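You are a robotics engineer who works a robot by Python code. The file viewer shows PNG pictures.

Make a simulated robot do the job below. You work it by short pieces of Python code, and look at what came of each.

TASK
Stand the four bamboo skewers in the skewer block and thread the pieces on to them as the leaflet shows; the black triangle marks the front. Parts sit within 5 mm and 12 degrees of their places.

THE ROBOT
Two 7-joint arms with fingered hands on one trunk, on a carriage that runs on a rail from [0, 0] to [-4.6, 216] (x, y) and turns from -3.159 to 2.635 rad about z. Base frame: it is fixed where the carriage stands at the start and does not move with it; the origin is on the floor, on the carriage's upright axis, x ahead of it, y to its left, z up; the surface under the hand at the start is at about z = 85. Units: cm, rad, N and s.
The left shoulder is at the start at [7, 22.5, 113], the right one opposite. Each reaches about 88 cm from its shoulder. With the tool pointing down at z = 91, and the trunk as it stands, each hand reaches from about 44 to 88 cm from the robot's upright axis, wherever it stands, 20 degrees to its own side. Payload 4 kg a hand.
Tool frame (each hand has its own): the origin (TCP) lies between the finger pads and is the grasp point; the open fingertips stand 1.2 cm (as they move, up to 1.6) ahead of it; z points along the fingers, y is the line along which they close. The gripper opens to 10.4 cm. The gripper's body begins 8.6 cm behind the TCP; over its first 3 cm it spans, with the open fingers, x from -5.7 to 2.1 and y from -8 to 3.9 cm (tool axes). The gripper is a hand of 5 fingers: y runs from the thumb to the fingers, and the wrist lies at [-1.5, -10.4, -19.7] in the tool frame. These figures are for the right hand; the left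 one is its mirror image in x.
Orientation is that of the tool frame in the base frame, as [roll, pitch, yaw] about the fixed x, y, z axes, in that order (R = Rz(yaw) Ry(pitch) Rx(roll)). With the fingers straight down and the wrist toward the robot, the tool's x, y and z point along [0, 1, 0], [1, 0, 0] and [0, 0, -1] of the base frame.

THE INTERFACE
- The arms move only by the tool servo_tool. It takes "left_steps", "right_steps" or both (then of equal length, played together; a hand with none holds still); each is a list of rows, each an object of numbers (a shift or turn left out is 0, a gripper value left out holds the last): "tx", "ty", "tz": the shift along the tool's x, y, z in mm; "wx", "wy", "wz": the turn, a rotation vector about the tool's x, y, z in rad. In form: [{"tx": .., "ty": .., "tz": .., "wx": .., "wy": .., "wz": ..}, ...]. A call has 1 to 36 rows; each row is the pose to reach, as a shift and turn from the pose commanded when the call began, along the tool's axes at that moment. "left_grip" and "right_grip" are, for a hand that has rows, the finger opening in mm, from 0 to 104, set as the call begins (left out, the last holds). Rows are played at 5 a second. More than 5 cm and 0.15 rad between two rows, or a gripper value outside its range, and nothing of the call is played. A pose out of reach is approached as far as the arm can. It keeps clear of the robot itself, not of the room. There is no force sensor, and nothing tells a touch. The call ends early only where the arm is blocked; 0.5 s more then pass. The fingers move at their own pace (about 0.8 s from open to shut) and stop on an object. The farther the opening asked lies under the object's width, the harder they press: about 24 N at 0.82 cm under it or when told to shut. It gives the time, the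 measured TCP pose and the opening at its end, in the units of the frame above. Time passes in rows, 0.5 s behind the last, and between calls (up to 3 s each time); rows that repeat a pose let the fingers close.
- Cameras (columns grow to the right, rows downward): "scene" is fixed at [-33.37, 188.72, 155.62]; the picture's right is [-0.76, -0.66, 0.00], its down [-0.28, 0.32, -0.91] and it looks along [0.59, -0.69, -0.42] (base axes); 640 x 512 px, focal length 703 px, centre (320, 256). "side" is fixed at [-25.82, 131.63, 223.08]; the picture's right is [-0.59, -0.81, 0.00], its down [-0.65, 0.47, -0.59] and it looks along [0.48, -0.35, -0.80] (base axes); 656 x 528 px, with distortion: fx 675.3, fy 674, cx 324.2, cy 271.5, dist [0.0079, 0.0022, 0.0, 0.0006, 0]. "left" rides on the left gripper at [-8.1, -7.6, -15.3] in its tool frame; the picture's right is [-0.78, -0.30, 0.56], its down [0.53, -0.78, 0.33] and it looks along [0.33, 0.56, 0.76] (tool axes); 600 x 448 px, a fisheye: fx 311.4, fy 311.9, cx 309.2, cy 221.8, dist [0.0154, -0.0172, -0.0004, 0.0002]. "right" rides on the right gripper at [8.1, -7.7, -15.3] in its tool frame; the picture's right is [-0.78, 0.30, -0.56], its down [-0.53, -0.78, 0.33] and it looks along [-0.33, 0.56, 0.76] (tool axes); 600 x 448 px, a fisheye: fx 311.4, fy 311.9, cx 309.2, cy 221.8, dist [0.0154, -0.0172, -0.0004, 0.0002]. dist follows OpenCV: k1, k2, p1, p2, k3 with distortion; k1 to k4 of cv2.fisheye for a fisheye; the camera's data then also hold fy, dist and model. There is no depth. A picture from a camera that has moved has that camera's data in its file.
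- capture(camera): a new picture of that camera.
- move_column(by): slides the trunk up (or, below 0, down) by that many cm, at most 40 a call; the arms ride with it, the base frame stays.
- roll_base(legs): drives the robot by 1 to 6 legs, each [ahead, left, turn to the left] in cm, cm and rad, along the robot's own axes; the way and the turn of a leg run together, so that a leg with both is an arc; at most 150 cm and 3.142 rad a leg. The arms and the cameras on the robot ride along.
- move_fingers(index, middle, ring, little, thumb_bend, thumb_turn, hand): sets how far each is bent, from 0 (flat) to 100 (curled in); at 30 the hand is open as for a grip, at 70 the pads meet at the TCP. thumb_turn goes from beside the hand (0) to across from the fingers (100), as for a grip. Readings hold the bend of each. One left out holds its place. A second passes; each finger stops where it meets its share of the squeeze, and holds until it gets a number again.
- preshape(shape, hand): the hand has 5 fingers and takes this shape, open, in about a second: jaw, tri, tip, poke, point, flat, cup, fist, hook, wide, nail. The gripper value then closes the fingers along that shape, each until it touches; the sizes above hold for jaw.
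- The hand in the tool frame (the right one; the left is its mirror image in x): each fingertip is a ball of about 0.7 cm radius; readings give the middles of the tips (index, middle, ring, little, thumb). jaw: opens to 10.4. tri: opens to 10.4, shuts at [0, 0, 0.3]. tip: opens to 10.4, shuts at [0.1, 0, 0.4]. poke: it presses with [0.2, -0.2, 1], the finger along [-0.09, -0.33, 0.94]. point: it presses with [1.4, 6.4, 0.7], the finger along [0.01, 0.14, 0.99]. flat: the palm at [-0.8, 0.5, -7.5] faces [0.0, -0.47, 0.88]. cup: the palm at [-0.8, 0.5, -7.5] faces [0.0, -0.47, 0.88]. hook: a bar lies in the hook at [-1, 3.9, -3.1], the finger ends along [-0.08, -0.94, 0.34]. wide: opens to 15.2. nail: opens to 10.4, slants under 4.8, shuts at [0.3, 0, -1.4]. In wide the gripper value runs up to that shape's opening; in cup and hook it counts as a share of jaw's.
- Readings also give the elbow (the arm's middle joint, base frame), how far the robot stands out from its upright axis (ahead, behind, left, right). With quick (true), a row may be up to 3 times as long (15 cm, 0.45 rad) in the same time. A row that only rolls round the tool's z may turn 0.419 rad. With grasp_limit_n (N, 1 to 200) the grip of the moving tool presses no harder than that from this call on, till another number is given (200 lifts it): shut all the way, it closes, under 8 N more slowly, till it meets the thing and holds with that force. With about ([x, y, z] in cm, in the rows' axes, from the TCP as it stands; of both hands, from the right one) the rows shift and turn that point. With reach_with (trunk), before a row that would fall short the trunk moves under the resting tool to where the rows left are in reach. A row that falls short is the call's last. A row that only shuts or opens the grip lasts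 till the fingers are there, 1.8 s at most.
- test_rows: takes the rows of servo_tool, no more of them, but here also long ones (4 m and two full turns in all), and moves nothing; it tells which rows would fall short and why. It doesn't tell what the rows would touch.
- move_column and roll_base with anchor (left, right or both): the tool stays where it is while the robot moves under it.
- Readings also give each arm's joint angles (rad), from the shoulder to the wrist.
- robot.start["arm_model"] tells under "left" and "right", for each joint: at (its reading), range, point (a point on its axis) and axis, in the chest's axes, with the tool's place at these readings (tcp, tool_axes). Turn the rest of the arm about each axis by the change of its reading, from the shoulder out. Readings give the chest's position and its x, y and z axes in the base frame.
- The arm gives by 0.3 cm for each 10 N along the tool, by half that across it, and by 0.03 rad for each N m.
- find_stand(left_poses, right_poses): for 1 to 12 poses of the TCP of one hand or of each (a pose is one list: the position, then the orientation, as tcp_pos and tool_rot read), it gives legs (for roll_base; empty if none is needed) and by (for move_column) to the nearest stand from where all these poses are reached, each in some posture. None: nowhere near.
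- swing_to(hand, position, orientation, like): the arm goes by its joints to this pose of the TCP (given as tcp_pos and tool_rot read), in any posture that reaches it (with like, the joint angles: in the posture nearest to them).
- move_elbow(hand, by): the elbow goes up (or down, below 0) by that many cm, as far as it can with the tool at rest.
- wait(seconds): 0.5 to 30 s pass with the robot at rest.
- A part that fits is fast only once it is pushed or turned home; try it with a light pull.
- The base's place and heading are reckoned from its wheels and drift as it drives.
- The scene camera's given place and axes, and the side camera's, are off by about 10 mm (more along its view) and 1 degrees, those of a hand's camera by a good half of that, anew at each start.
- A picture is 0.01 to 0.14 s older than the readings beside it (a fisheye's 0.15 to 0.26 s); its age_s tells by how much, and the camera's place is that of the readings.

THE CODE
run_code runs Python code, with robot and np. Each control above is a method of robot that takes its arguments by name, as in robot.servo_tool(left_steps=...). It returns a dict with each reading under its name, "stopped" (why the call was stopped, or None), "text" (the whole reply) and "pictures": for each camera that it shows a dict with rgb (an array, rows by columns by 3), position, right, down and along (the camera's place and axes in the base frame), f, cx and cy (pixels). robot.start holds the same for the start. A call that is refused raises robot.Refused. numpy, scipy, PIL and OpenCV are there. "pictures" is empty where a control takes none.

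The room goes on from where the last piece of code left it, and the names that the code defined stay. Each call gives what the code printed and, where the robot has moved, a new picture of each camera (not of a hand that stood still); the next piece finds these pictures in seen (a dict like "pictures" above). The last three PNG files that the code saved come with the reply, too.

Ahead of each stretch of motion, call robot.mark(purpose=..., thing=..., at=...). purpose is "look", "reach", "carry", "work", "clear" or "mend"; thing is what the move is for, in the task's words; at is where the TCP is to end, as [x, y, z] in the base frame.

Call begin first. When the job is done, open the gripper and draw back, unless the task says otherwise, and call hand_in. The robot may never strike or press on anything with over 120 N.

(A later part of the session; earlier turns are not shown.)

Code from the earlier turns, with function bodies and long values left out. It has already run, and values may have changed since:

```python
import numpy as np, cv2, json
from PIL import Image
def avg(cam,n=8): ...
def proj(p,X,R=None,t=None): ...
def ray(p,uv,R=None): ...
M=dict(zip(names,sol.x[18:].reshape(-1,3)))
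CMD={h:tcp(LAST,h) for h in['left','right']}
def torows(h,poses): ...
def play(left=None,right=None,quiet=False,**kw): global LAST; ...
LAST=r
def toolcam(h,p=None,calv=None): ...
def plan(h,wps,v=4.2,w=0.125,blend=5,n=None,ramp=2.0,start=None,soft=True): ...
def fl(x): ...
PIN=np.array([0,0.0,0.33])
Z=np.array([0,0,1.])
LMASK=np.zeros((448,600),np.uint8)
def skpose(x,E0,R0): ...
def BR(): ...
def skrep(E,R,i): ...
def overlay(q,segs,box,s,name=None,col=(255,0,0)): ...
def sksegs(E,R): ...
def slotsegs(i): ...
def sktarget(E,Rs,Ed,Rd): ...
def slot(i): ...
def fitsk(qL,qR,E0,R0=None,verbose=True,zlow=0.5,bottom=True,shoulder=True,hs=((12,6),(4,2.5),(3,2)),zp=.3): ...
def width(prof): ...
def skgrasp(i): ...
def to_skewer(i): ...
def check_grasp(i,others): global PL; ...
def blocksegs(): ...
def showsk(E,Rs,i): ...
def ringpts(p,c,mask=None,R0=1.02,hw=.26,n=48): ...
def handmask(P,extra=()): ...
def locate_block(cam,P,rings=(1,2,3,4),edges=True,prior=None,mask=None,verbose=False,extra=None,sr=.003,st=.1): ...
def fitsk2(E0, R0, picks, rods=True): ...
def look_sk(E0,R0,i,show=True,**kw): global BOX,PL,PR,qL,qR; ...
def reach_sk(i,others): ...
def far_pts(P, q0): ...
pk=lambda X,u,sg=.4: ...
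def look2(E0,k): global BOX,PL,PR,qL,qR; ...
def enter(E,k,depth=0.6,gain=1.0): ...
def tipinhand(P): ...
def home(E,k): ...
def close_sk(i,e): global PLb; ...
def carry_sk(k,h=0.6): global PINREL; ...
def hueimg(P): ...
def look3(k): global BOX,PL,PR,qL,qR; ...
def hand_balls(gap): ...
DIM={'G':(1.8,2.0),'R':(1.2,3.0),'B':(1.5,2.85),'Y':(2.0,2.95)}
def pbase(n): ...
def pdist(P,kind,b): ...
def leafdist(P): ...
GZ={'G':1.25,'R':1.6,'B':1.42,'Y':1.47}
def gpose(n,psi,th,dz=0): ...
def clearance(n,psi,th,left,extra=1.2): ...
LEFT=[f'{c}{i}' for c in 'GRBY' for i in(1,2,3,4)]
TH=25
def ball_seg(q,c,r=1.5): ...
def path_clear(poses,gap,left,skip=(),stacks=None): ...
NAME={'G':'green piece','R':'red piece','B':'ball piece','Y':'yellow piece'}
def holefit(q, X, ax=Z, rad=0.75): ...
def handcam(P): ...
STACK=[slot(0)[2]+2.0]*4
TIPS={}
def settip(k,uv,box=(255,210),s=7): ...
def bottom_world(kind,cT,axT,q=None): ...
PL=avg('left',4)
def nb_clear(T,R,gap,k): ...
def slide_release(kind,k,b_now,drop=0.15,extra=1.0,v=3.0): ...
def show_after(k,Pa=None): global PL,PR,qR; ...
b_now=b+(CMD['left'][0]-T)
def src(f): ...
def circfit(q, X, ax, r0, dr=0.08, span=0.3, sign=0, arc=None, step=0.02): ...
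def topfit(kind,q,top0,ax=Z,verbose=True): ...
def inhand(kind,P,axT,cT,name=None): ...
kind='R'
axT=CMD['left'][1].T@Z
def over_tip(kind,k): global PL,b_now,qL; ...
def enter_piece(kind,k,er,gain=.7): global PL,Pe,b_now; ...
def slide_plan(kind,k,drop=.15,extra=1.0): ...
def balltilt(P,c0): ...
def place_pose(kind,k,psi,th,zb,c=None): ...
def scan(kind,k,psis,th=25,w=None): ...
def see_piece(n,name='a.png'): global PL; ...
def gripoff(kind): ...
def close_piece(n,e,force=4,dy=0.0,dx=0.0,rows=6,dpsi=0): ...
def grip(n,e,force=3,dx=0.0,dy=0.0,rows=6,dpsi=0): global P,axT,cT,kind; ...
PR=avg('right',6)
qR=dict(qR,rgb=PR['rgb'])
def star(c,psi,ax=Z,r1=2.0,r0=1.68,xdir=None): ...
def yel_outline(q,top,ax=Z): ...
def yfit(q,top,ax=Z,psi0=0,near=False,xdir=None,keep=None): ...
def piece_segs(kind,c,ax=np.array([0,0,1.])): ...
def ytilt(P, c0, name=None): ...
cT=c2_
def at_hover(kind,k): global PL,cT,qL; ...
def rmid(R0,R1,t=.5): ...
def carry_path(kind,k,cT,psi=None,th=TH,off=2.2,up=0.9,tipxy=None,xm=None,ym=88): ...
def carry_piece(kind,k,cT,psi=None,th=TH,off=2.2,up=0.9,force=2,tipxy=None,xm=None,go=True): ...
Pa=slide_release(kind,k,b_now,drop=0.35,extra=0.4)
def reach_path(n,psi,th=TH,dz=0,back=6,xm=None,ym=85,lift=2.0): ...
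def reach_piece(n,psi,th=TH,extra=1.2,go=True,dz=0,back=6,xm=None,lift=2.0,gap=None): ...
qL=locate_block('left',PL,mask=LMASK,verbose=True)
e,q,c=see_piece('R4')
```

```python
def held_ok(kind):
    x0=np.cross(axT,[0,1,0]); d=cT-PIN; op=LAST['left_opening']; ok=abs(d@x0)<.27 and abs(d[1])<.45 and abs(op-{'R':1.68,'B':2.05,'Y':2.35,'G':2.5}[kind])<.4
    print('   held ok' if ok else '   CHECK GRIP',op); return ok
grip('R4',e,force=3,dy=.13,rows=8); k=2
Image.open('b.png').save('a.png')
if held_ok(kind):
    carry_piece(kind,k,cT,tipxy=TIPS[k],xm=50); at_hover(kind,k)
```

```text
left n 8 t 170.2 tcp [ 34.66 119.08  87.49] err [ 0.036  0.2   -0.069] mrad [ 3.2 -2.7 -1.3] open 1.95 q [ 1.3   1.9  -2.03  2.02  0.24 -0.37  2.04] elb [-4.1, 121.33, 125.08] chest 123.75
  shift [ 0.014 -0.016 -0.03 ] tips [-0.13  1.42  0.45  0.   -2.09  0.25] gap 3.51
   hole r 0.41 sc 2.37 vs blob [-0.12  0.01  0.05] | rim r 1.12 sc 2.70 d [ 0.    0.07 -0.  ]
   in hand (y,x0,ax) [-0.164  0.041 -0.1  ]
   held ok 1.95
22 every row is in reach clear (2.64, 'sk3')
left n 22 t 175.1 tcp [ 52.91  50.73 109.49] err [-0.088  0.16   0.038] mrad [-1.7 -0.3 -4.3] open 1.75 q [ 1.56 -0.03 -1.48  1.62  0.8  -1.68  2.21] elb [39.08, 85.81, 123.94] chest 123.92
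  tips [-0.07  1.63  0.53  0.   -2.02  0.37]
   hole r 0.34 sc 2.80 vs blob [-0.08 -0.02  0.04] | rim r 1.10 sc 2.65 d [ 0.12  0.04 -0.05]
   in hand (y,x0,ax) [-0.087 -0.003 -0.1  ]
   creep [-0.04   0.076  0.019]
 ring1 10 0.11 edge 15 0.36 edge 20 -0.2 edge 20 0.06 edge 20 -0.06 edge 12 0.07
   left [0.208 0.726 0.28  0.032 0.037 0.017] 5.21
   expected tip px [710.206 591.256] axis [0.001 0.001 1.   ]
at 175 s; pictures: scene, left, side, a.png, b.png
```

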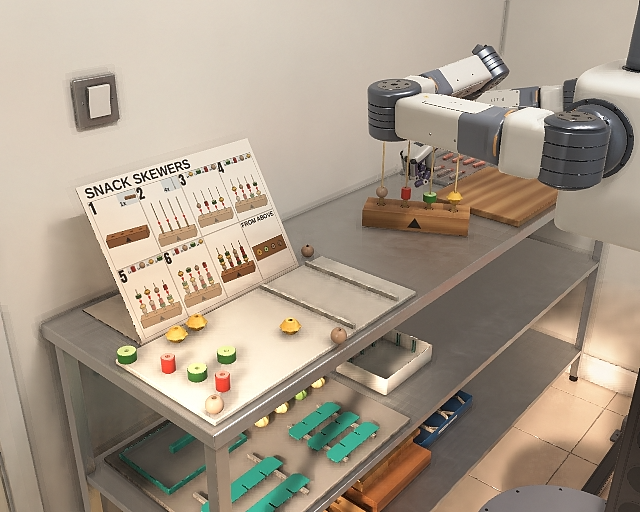

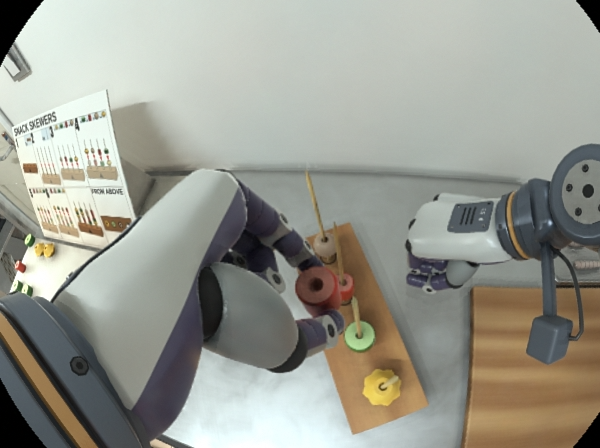

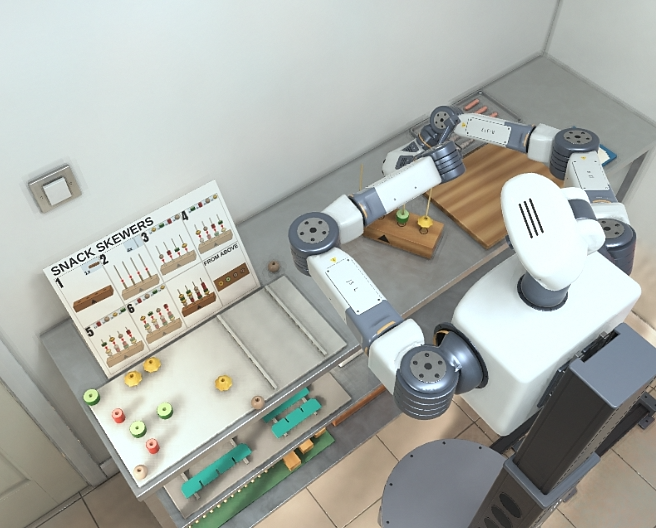

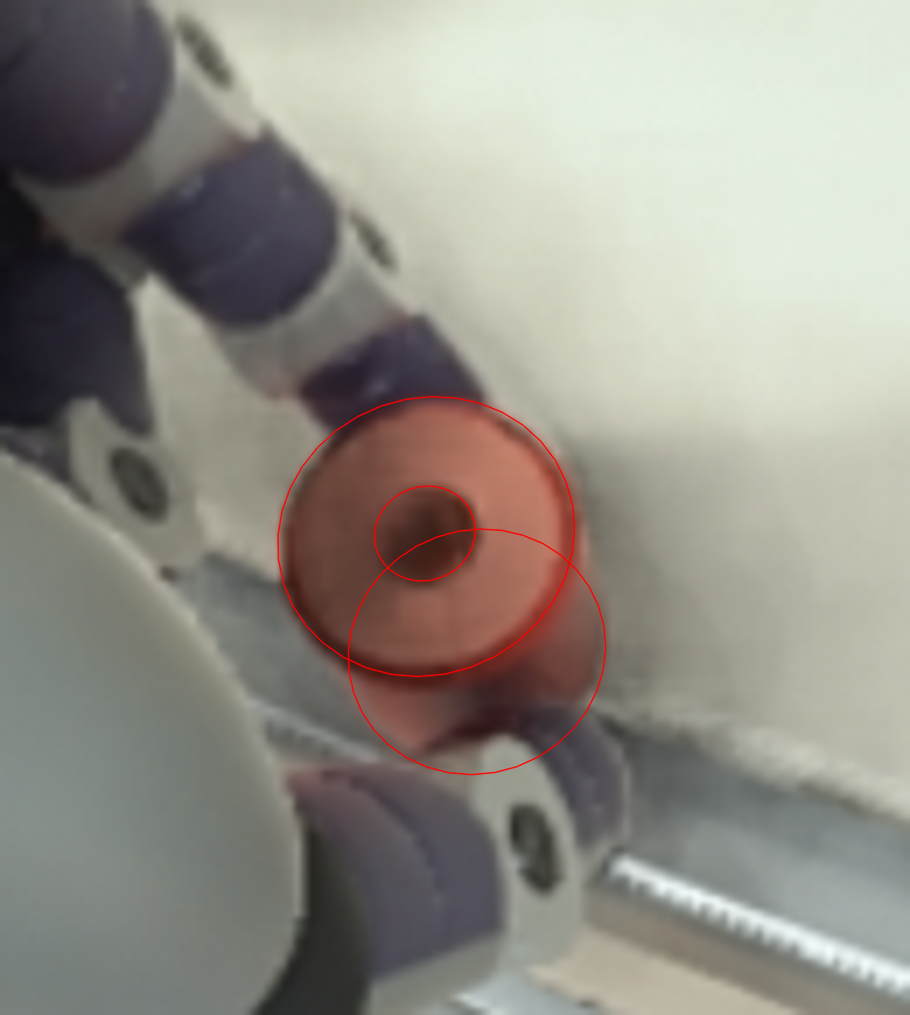

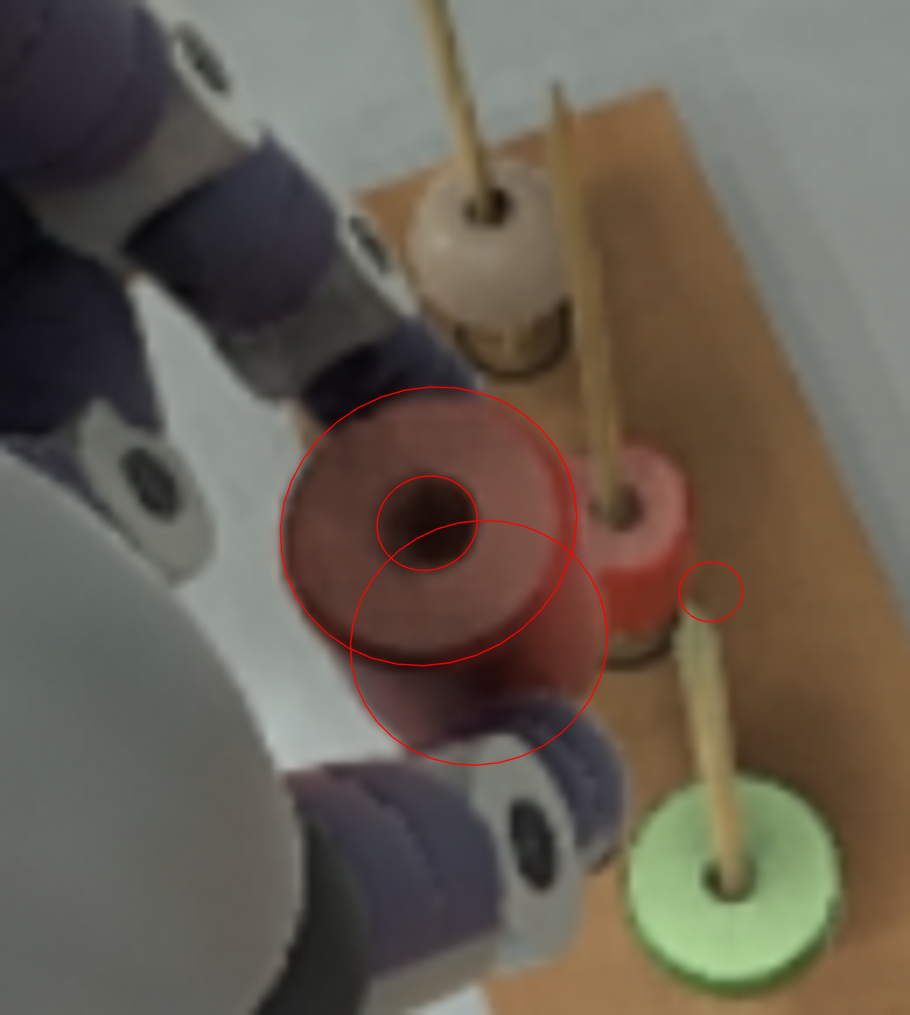

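```python
def unmoved(kind,P):
    tc=toolcam('left',P); h=DIM[kind][1]
    if kind in 'GR':
        t,r_,sc=circfit(tc,cT+axT*h/2,axT,DIM[kind][0]-.04,.07,.3); d=np.linalg.norm(t-cT-axT*h/2)
    elif kind=='B':
        v=tc['position']-cT; v/=np.linalg.norm(v); t,r_,sc=circfit(tc,cT,v,1.44,.05,.3); d=np.linalg.norm(t-cT)
    else:
        d=np.hypot(*ytilt(P,cT)[:2])
    print('   piece moved in the hand by',round(d,2)); return d<.2
def thread(kind,k,uv,drop=.3,extra=.6):
    global Pa
    settip(k,uv); er=over_tip(kind,k)
    if np.hypot(*er[:2])>.24: print('   off the point'); return er
    enter_piece(kind,k,er); s1,s2=slide_plan(kind,k,drop,extra)
    if not unmoved(kind,Pe) or s1[0]<.25 or s2[0]<.2: print('   hold',s1,s2); return
    import os; os.remove('b.png')
    Pa=slide_release(kind,k,b_now,drop=drop,extra=extra); show_after(k,Pa)
def show_after(k,Pa=None):
    global PL,PR,qR
    PL=avg('left',3); PR=avg('right',3); qR=dict(qR,rgb=PR['rgb']); S=[]
    an=np.linspace(0,2*np.pi,25)
    for j in range(4): S.append(np.r_[slot(j)[:2],STACK[j]]+.6*np.c_[np.cos(an),np.sin(an),0*an])
    i1=overlay(qR,S,(30,0,480,200),2.4)
    if Pa is not None:
        i2=np.hstack([np.array(Image.fromarray(P_['rgb']).crop((260,230,380,350)).resize((360,360),Image.BICUBIC)) for P_ in(Pe,Pa,PL)]); i1=np.vstack([i1[:,:1080],i2])
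    Image.fromarray(i1).save('a.png')
thread(kind,k,(694,606),drop=.3,extra=.8)
```

```text
tip 3 lean (u,n) [-0.041  0.216]
left n 5 t 176.2 tcp [ 53.85  48.88 109.03] err [ 0.012  0.134 -0.006] mrad [-0.8  0.1 -2.3] open 1.75 q [ 1.61 -0.08 -1.54  1.54  0.85 -1.61  2.23] elb [39.07, 84.56, 125.32] chest 123.9
   bottom - tip (u,n,z) [0.016 0.095 0.538]
left n 8 t 177.9 tcp [ 53.73  48.75 104.18] err [-0.166  0.111 -0.018] mrad [ 0.   0.6 -4.3] open 1.75 q [ 1.54 -0.08 -1.61  1.53  0.78 -1.56  2.28] elb [39.04, 84.44, 123.01] chest 124.04
   piece moved in the hand by 0.06
  slide clear (0.78, 'sk3') open (1.19, 'sk3')
left n 7 t 179.6 tcp [53.8  48.65 95.79] err [-0.193  0.143  0.022] mrad [-2.6 -0.8 -3.3] open 1.75 q [ 1.32 -0.09 -1.64  1.47  0.56 -1.52  2.27] elb [38.47, 83.79, 115.55] chest 124.01
   [-0.07, 1.63, 0.53] [0.0, -2.02, 0.37]
left n 1 t 181.0 tcp [53.78 48.63 95.8 ] err [-0.213  0.123  0.032] mrad [-1.6 -2.6 -1.4] open 3.24 q [ 1.32 -0.09 -1.64  1.47  0.56 -1.52  2.27] elb [38.47, 83.79, 115.55] chest 124.01
at 181 s; pictures: scene, left, side, a.png
```

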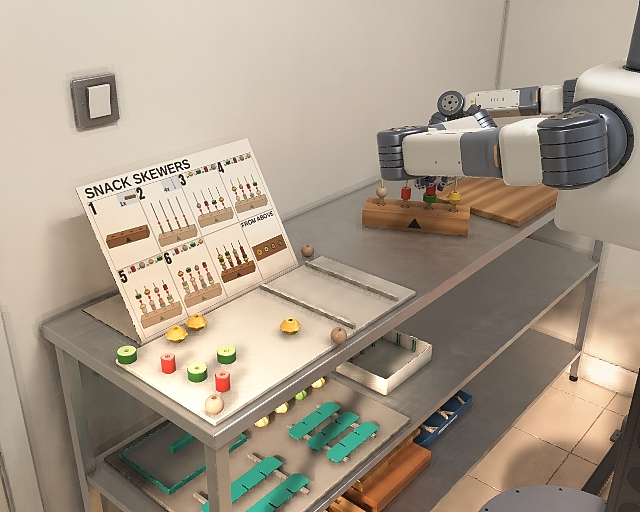

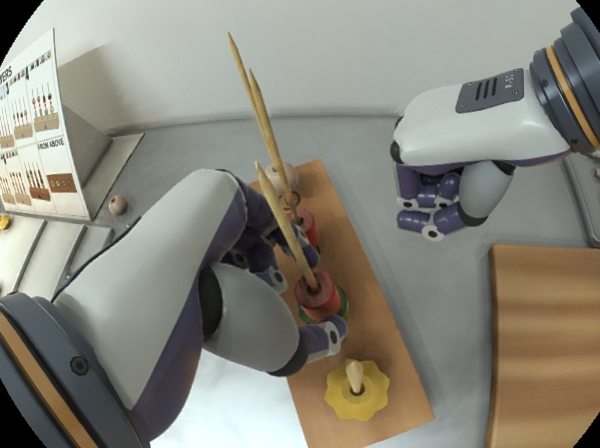

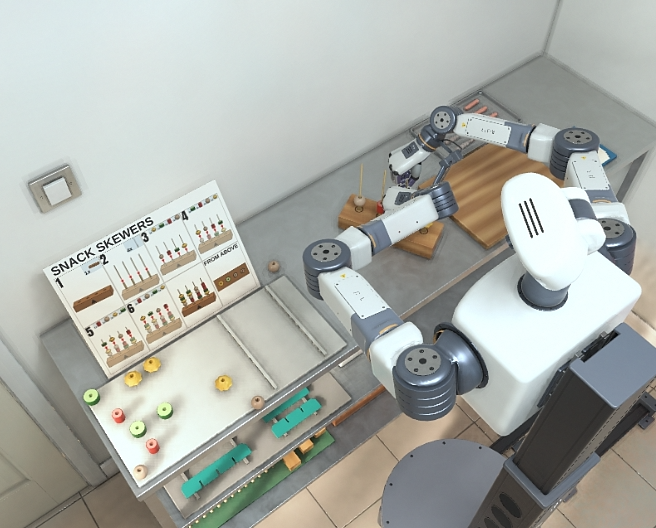

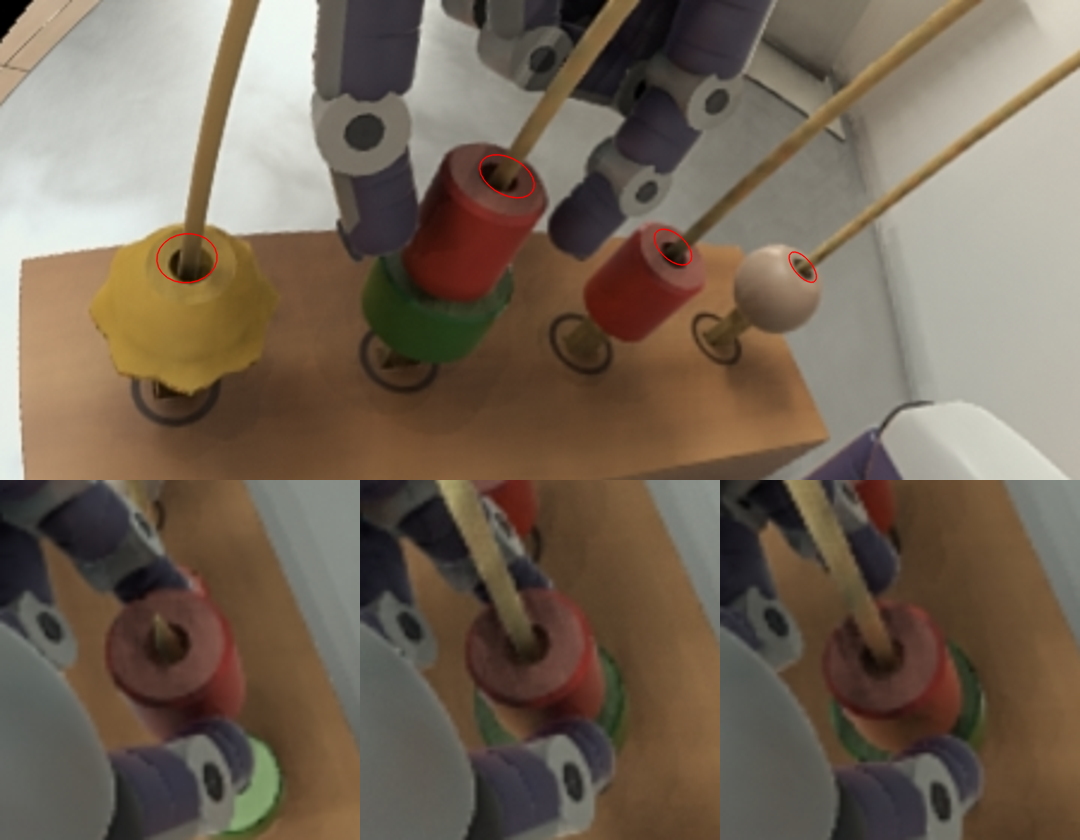

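```python
for n in LEFT:
    if n in('Y1','Y2'): M[n]=M[n]+np.array([.05,-.1,0])
    elif n!='B4': M[n]=M[n]+np.array([-.03,-.22,0])
def fetch(n,k_,psi,gap=None,xr=None,xc=None,ppsi=None,off=2.2,dy=0.,dpsi=0,th=TH,force=2,back=6):
    global k,e,q,c
    reach_piece(n,psi,xm=xr,gap=gap,th=th,back=back); e,q,c=see_piece(n); k=k_
    if np.linalg.norm(e)>.5: print('   look first'); return
    rows=6 if LAST['left_opening']-{'R':1.68,'B':2.05,'Y':2.35,'G':2.5}[n[0]]<2.2 else 8
    grip(n,e,force=3,dy=dy,rows=rows,dpsi=dpsi)
    i1=np.array(Image.open('a.png').resize((455,507))); i2=np.array(Image.open('b.png').resize((455,507))); Image.fromarray(np.hstack([i1,i2])).save('a.png')
    if held_ok(kind):
        carry_piece(kind,k,cT,psi=ppsi,tipxy=TIPS[k],xm=xc,off=off,force=force); at_hover(kind,k)
scan('G',3,[29,35,42],w=2.6)
fetch('G3',3,38,gap=4.2,xc=49,ppsi=35,off=2.4)
```

```text
G 3 29 slide (0.91, 'sk4') open (1.06, 'R@3') back N (1.06, 'R@3')
G 3 35 slide (0.93, 'sk4') open (1.21, 'R@3') back N (1.21, 'R@3')
G 3 42 slide (0.95, 'sk4') open (1.45, 'R@3') back N (1.45, 'R@3')
G3 23 every row is in reach clear (0.82, 'G4') own (0.38, 'G3') block [(0.87, 'R@3'), (2.65, 'R@3'), (5.96, 'R@3'), (9.0, '')]
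left n 23 t 185.9 tcp [ 45.14 122.92  87.21] err [-0.249  0.03   0.021] mrad [-0.2  4.  -1.5] open 4.22 q [ 1.12  1.62 -1.75  1.65  0.98 -0.22  1.33] elb [5.15, 122.77, 123.0] chest 123.89
   hole r 0.42 sc 2.34 vs blob [ 0.04 -0.03  0.  ] | rim r 1.57 sc 2.67 d [-0.01  0.03  0.  ]
  moved from map [0.142 0.318 0.   ] centre - pin (y,x0,z) [ 0.418  0.104 -0.241]
left n 6 t 187.3 tcp [ 45.33 123.2   87.27] err [-0.246  0.033  0.107] mrad [-0.7  4.7 -3. ] open 2.62 q [ 1.12  1.62 -1.74  1.63  1.03 -0.22  1.28] elb [5.39, 122.84, 123.47] chest 123.89
  shift [ 0.187  0.277 -0.026] tips [ 0.01  2.14  0.35 -0.04 -2.22  0.36] gap 4.36
   hole r 0.42 sc 2.66 vs blob [-0.02  0.    0.01] | rim r 1.57 sc 2.74 d [ 0.03 -0.   -0.02]
   in hand (y,x0,ax) [-0.017 -0.126 -0.215]
   held ok 2.62
23 every row is in reach clear (2.55, 'sk4')
left n 23 t 192.3 tcp [ 47.47  47.21 109.08] err [-0.119 -0.088  0.028] mrad [ 3.3 -0.6 -0.6] open 2.88 q [ 1.67 -0.19 -1.58  1.61  0.94 -1.77  2.48] elb [38.29, 80.71, 127.12] chest 123.94
  tips [-0.02  2.26  0.45 -0.06 -2.33  0.3 ]
   hole r 0.40 sc 2.86 vs blob [-0.   -0.02  0.  ] | rim r 1.56 sc 2.94 d [ 0.02 -0.   -0.01]
   in hand (y,x0,ax) [ 0.051 -0.154 -0.215]
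   creep [-0.025  0.068  0.012]
 ring1 18 0.1 ring2 19 0.05 edge 5 0.28 edge 20 -0.04 edge 20 0.13 edge 17 0.02
   left [-0.978  1.998 -0.926 -0.035 -0.024 -0.013] 3.25
   expected tip px [724.488 564.349] axis [-0.    -0.004  1.   ]
at 192 s; pictures: scene, left, side, a.png, b.png
```

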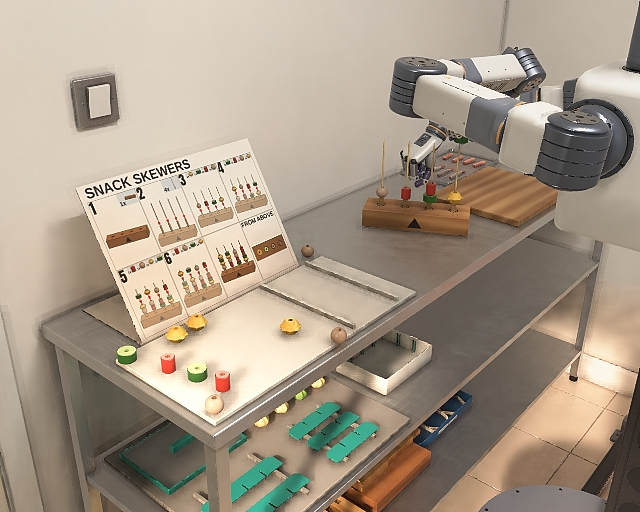

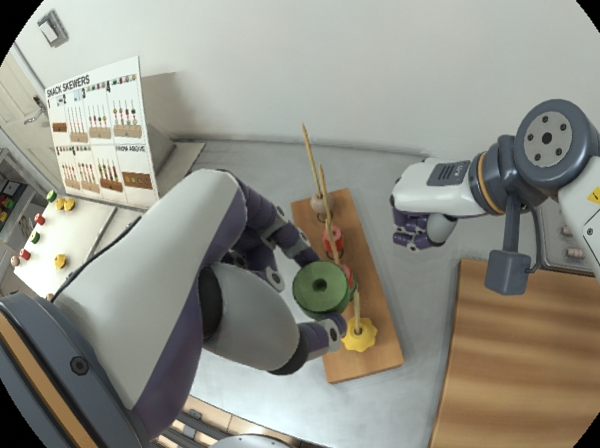

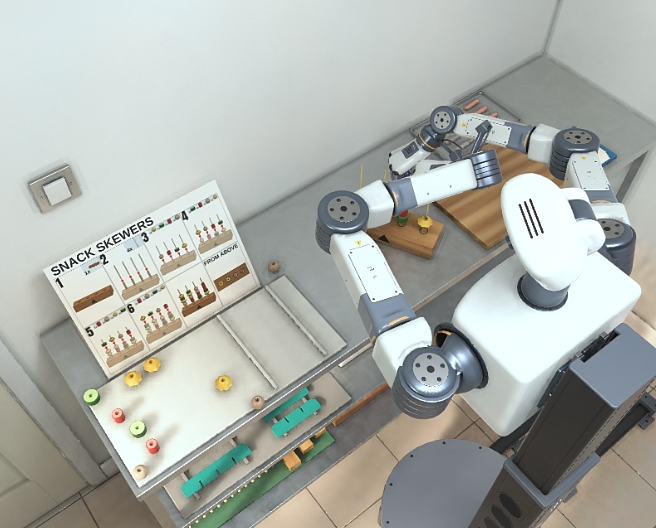

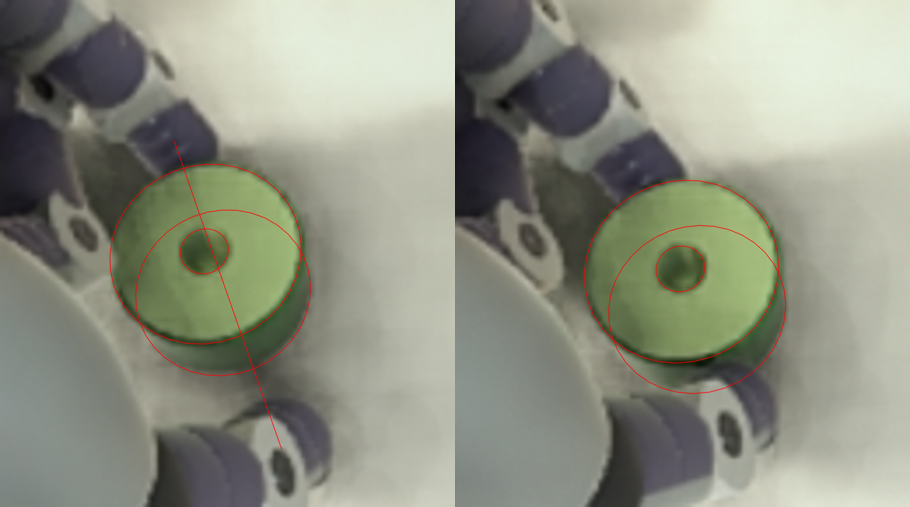

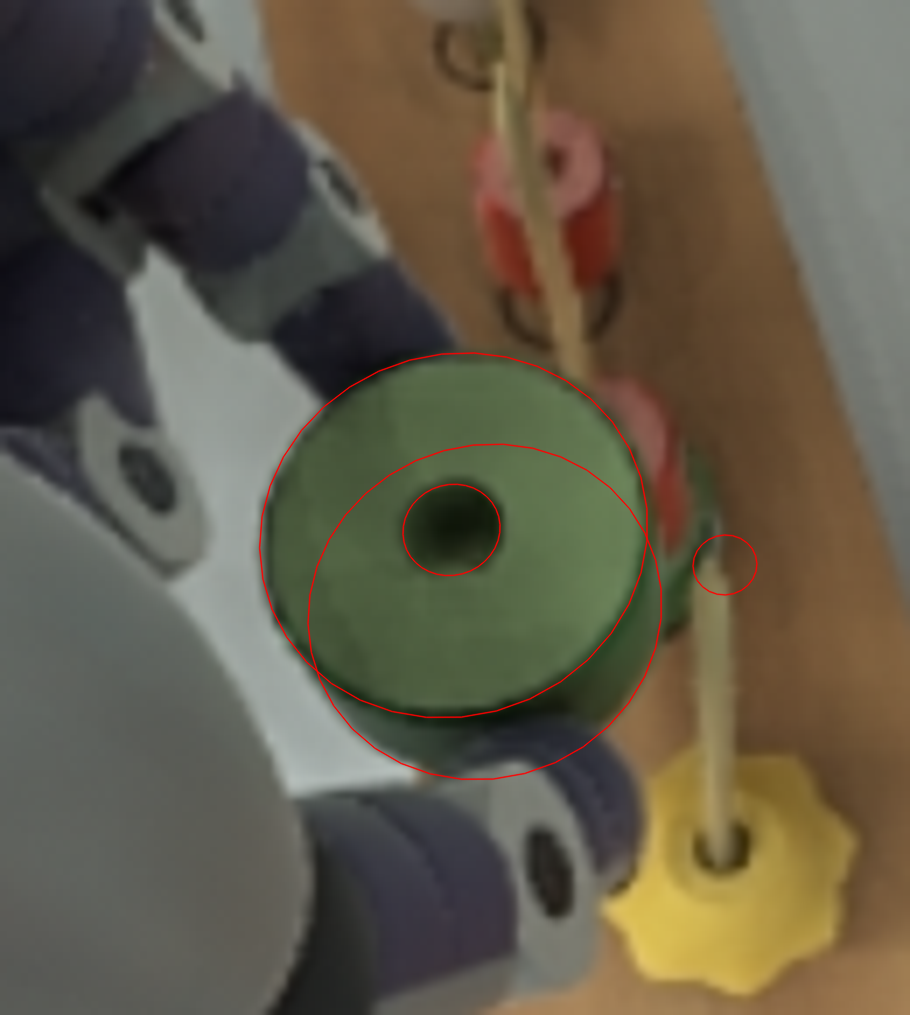

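```python
for n in LEFT:
    if n not in('B4',): M[n]=M[n]+np.array([.04,.13,0])
thread(kind,k,(711,554),drop=.3,extra=.8)
for n in ['B2','B3']:
    print(n,[(p,round(float(clearance(n,p,25,LEFT)[0]),2),clearance(n,p,25,LEFT)[1]) for p in (30,40,50,60)])
scan('B',1,[22,29,35],w=2.2)
```

```text
tip 4 lean (u,n) [ 0.04  -0.482]
left n 5 t 193.8 tcp [ 48.8   45.81 108.31] err [-0.081  0.244 -0.152] mrad [ 2.4 -1.2 -0.6] open 2.74 q [ 1.67 -0.22 -1.6   1.53  0.93 -1.72  2.45] elb [38.01, 79.6, 127.17] chest 123.76
   bottom - tip (u,n,z) [0.169 0.288 0.193]
   off the point
B2 [(30, 4.17, 'R3'), (40, 4.16, 'R3'), (50, 3.68, 'R3'), (60, 3.19, 'R3')]
B3 [(30, 3.37, 'Y3'), (40, 3.69, 'Y3'), (50, 4.06, 'Y3'), (60, 4.42, 'Y3')]
B 1 22 slide (0.68, 'sk2') open (1.02, 'sk1') back N (1.02, 'sk1')
B 1 29 slide (0.68, 'sk2') open (1.06, 'sk3') back N (1.06, 'sk3')
B 1 35 slide (0.68, 'sk2') open (0.58, 'sk3') back N (0.58, 'sk3')
at 194 s; pictures: scene, left, side
```

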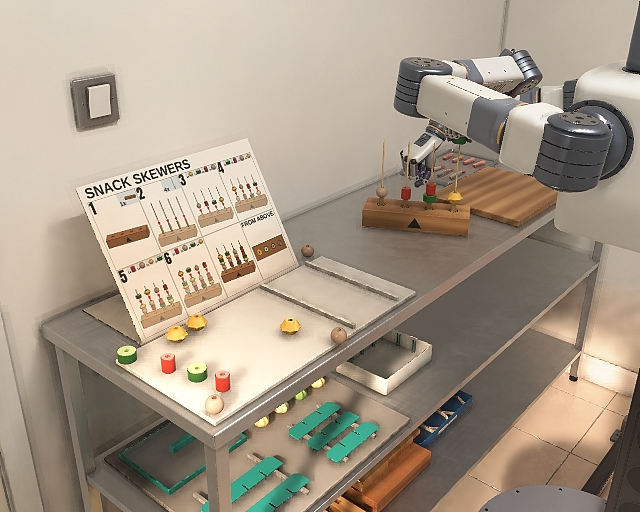

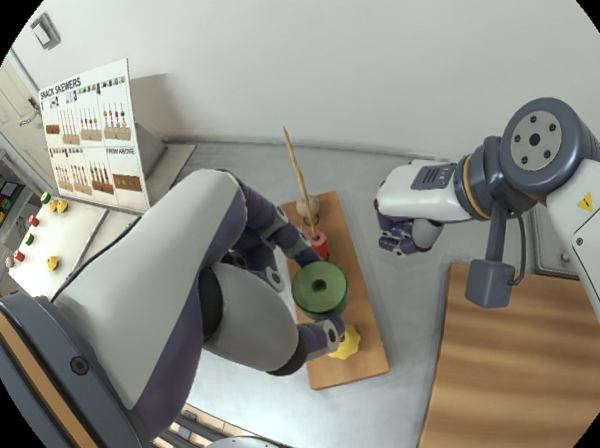

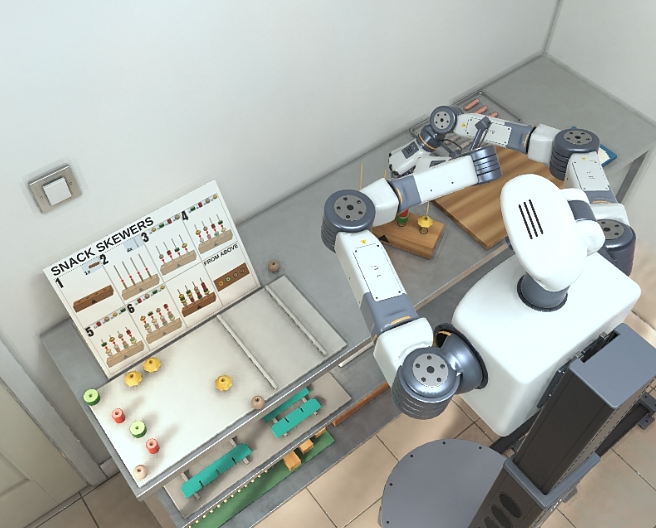

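```python
def recheck(kind,k):
    global PL,qL,b_now
    PL=avg('left',4); qL=locate_block('left',PL,mask=LMASK); b_now=bottom_world(kind,cT,axT); er=b_now-TIPS[k]; print('   bottom - tip (u,n,z)',BR().T@er,'dx',qL['dx'][3:]); return er
def finish(kind,k,er,drop=.3,extra=.6):
    global Pa
    if np.hypot(*er[:2])>.24:
        T,R=CMD['left']; s=-er*[1,1,0]+max(0,.3-er[2])*Z; play(left=[(T+.6*s,R),(T+s,R)]); er=recheck(kind,k)
    if np.hypot(*er[:2])>.24: print('   off the point'); return er
    enter_piece(kind,k,er); s1,s2=slide_plan(kind,k,drop,extra)
    if not unmoved(kind,Pe) or s1[0]<.25 or s2[0]<.2: print('   hold',s1,s2); return
    import os; os.remove('b.png')
    Pa=slide_release(kind,k,b_now,drop=drop,extra=extra); show_after(k,Pa)
def thread(kind,k,uv,drop=.3,extra=.6):
    settip(k,uv); er=over_tip(kind,k); return finish(kind,k,er,drop,extra)
er=b_now-TIPS[k]
finish(kind,k,er,drop=.35,extra=.8)
```

```text
left n 2 t 194.5 tcp [ 48.7   45.47 108.54] err [-0.174  0.238 -0.029] mrad [ 3.3 -0.6 -0.6] open 2.75 q [ 1.67 -0.23 -1.6   1.52  0.93 -1.72  2.45] elb [37.8, 79.1, 126.93] chest 123.76
   bottom - tip (u,n,z) [0.055 0.103 0.273] dx [-0.002  0.028  0.   ]
left n 7 t 196.3 tcp [ 48.81  45.28 105.04] err [-0.013  0.053  0.014] mrad [ 3.3 -0.6 -0.6] open 2.89 q [ 1.56 -0.24 -1.62  1.51  0.82 -1.72  2.46] elb [37.94, 79.16, 123.73] chest 124.2
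   piece moved in the hand by 0.18
  slide clear (1.23, 'sk4') open (1.2, 'R@3')
left n 7 t 198.0 tcp [48.66 45.54 96.39] err [0.013 0.083 0.044] mrad [ 3.3 -0.6 -0.6] open 2.97 q [ 1.3  -0.22 -1.63  1.48  0.56 -1.72  2.41] elb [36.8, 79.46, 114.96] chest 123.72
   [-0.01, 2.1, 0.46] [-0.07, -2.16, 0.27]
left n 1 t 199.3 tcp [48.65 45.59 96.38] err [0.003 0.133 0.034] mrad [ 2.4 -1.2 -0.6] open 3.98 q [ 1.3  -0.22 -1.63  1.48  0.56 -1.72  2.41] elb [36.8, 79.46, 114.96] chest 123.72
at 199 s; pictures: scene, left, side, a.png
```

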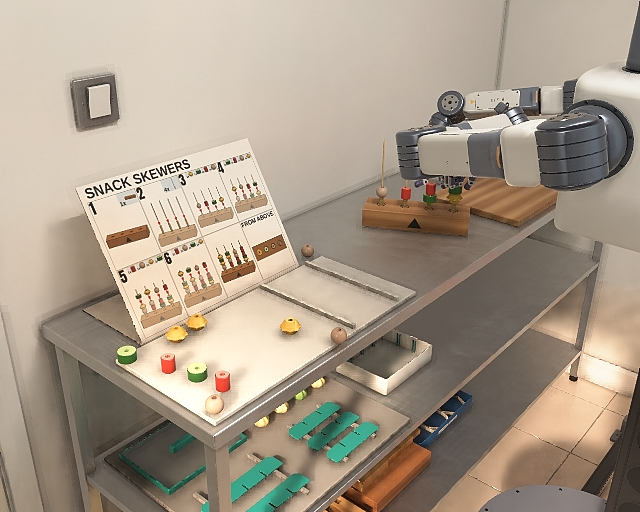

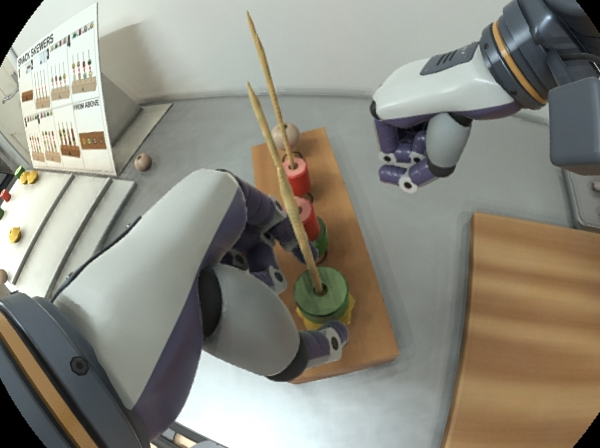

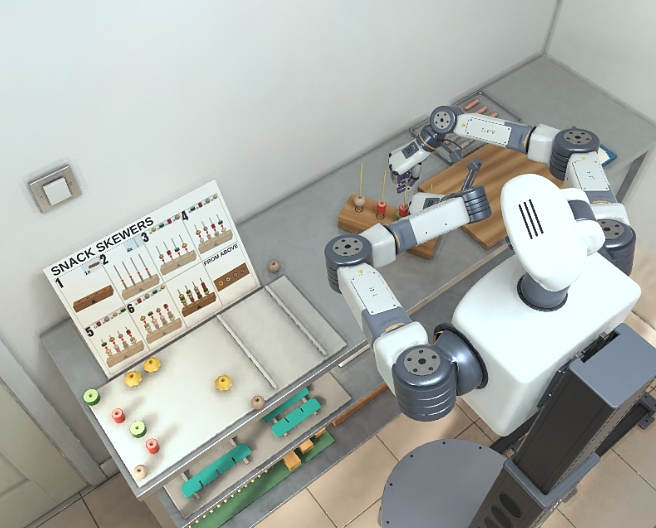

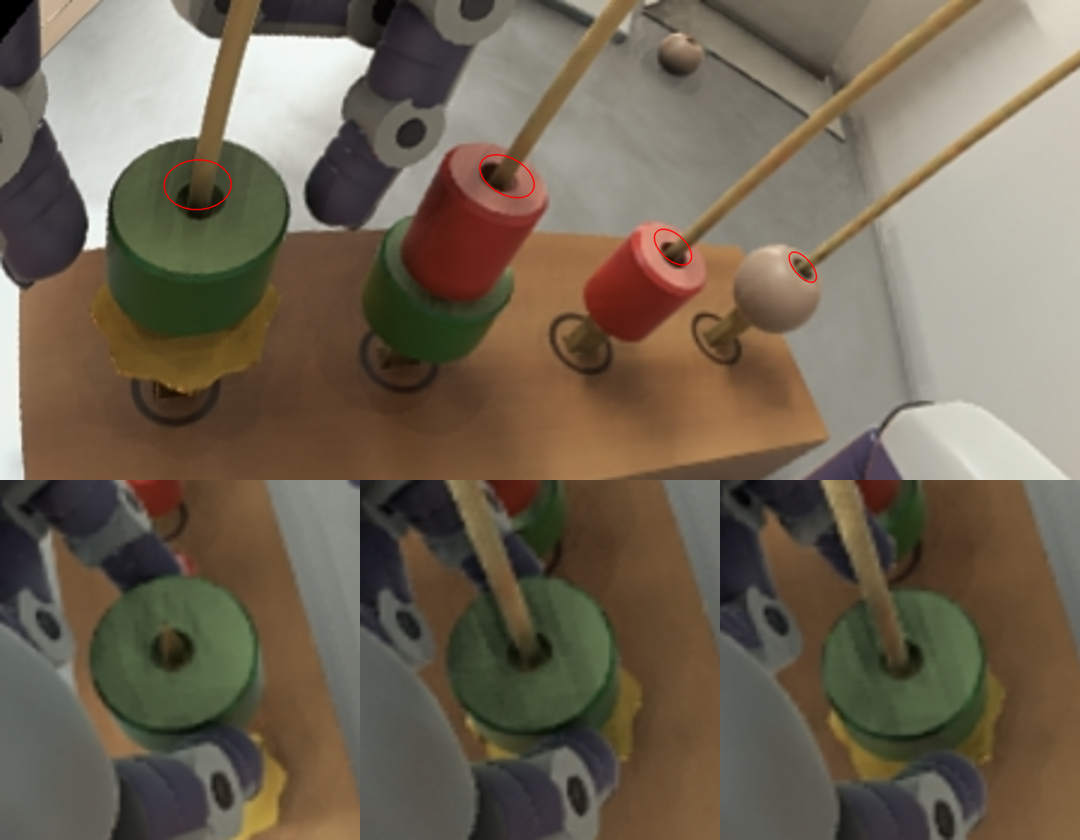

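```python
GZ['B']=1.38
fetch('B2',1,35,gap=4.3,xr=47,xc=50,dy=.1)
```

```text
B2 27 every row is in reach clear (4.42, 'R3') own (0.53, 'B2') block [(0.49, 'G@4'), (2.42, 'G@4'), (5.35, 'G@4'), (8.33, 'G@4')]
left n 27 t 205.1 tcp [ 36.24 133.87  87.49] err [0.006 0.191 0.121] mrad [ 2.4 -1.2 -0.6] open 4.23 q [ 1.58  1.8  -2.19  1.38  2.5  -0.34 -0.39] elb [-1.06, 122.19, 122.84] chest 123.78
   hole r 0.38 sc 2.23 vs blob [ 0.07 -0.18  0.  ]
  moved from map [-0.04  -0.093  0.   ] centre - pin (y,x0,z) [-0.11  -0.176 -0.079]
left n 6 t 206.6 tcp [ 36.21 133.59  87.35] err [-0.035  0.118  0.06 ] mrad [ 2.4 -1.2 -0.6] open 2.16 q [ 1.58  1.79 -2.2   1.39  2.51 -0.33 -0.39] elb [-0.76, 121.8, 122.58] chest 123.78
  shift [ 0.011 -0.207 -0.079] tips [-0.01  1.66  0.39  0.1  -2.16  0.25] gap 3.8200000000000003
   hole r 0.39 sc 2.44 vs blob [-0.12  0.04  0.06]
   in hand (y,x0,ax) [-0.059  0.091  0.   ]
   held ok 2.16
25 every row is in reach clear (2.67, 'sk2')
left n 25 t 212.2 tcp [ 58.04  53.48 109.41] err [-0.074  0.141  0.258] mrad [ 2.3  0.7 -3.8] open 2.17 q [ 1.47  0.04 -1.39  1.54  0.71 -1.63  2.04] elb [39.19, 88.22, 121.22] chest 124.17
  tips [-0.01  1.66  0.39  0.1  -2.16  0.25]
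   hole r 0.35 sc 2.92 vs blob [-0.07 -0.02  0.03]
   in hand (y,x0,ax) [-0.056  0.07   0.   ]
   creep [-0.019  0.003  0.009]
   outline centre - hole-based centre (y,x0) [0.053 0.023] r 1.48 sc 2.32
 ring1 14 0.07 ring2 16 0.09 edge 13 0.34 edge 5 0.42 edge 19 -0.11 edge 20 0.05 edge 9 0.0
   left [ 0.804  1.604 -0.413 -0.004  0.042  0.036] 5.35
   expected tip px [713.775 573.17 ] axis [ 0.002 -0.003  1.   ]
at 212 s; pictures: scene, left, side, a.png, b.png
```

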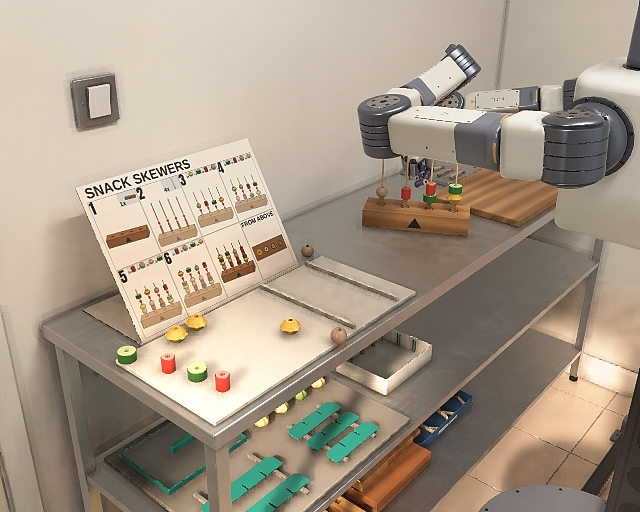

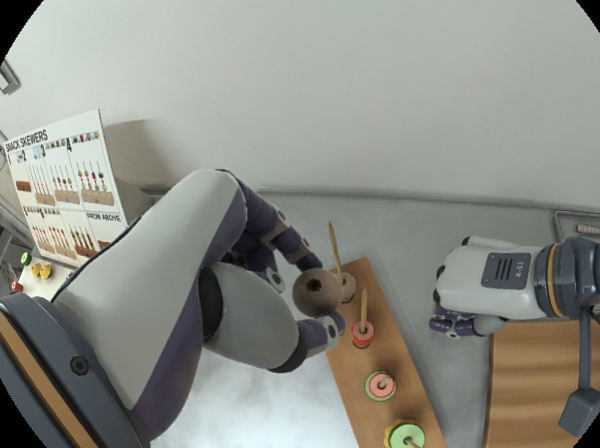

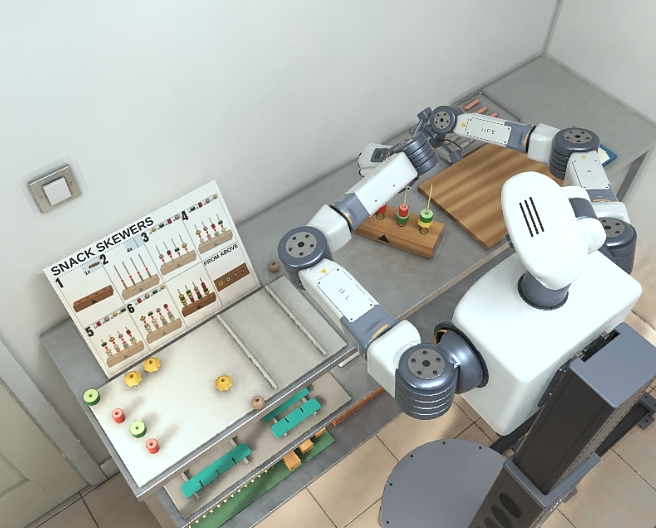

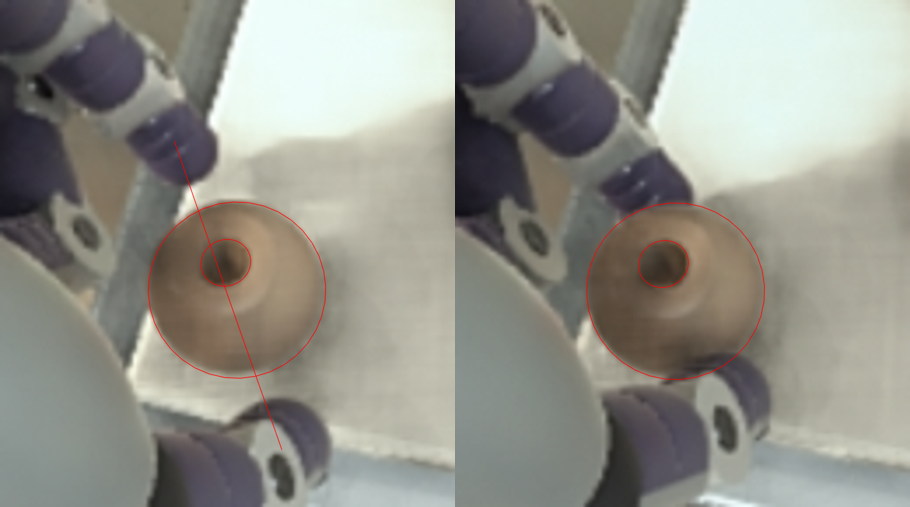

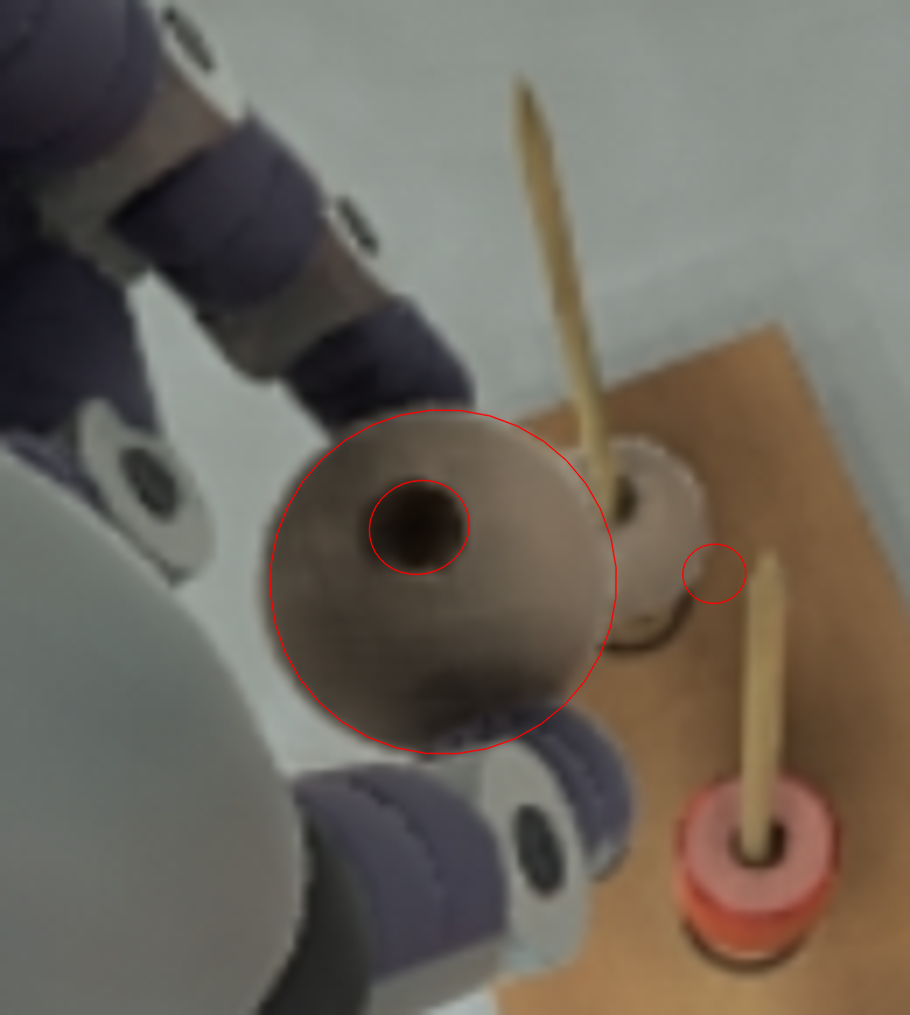

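```python
cT=cT+np.array([0.01,.025,0])
thread(kind,k,(769,555),drop=.25,extra=.6)
scan('Y',0,[6.5,10,14,29],w=2.6)
print([(p,round(float(clearance('Y3',p,25,LEFT)[0]),2)) for p in (18,40,63)])
```

```text
tip 2 lean (u,n) [-0.076 -0.545]
left n 6 t 213.8 tcp [ 59.5   50.79 108.5 ] err [-0.031  0.008  0.067] mrad [-1.3  0.9 -4.7] open 2.17 q [ 1.54 -0.04 -1.5   1.4   0.78 -1.52  2.08] elb [39.24, 85.66, 123.59] chest 124.2
   bottom - tip (u,n,z) [-0.049 -0.21   0.27 ]
left n 8 t 215.8 tcp [ 59.33  51.17 104.21] err [-0.114  0.125 -0.054] mrad [-1.3  0.9 -3.7] open 2.17 q [ 1.47 -0.03 -1.53  1.42  0.71 -1.49  2.11] elb [39.08, 85.99, 120.82] chest 124.2
   piece moved in the hand by 0.03
  slide clear (1.0, 'sk3') open (1.0, 'sk1')
left n 6 t 217.4 tcp [59.34 51.55 96.45] err [0.036 0.126 0.036] mrad [-1.3  0.9 -4.7] open 2.17 q [ 1.37 -0.02 -1.64  1.39  0.62 -1.39  2.18] elb [38.73, 86.03, 117.32] chest 123.93
   [-0.01, 1.66, 0.39] [0.1, -2.16, 0.25]
left n 1 t 218.8 tcp [59.34 51.56 96.46] err [0.036 0.136 0.046] mrad [-1.3  0.9 -4.7] open 3.29 q [ 1.37 -0.02 -1.64  1.39  0.62 -1.39  2.18] elb [38.73, 86.03, 117.32] chest 123.93
Y 0 6.5 slide (0.95, 'sk1') open (1.14, 'B@2') back N (1.14, 'B@2')
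Y 0 10 slide (0.94, 'sk1') open (1.03, 'B@2') back N (1.03, 'B@2')
Y 0 14 slide (0.93, 'sk1') open (0.92, 'B@2') back N (0.92, 'B@2')
Y 0 29 slide (0.88, 'sk1') open (0.62, 'B@2') back N (0.62, 'B@2')
[(18, 3.34), (40, 3.1), (63, 3.54)]
at 219 s; pictures: scene, left, side, a.png
```

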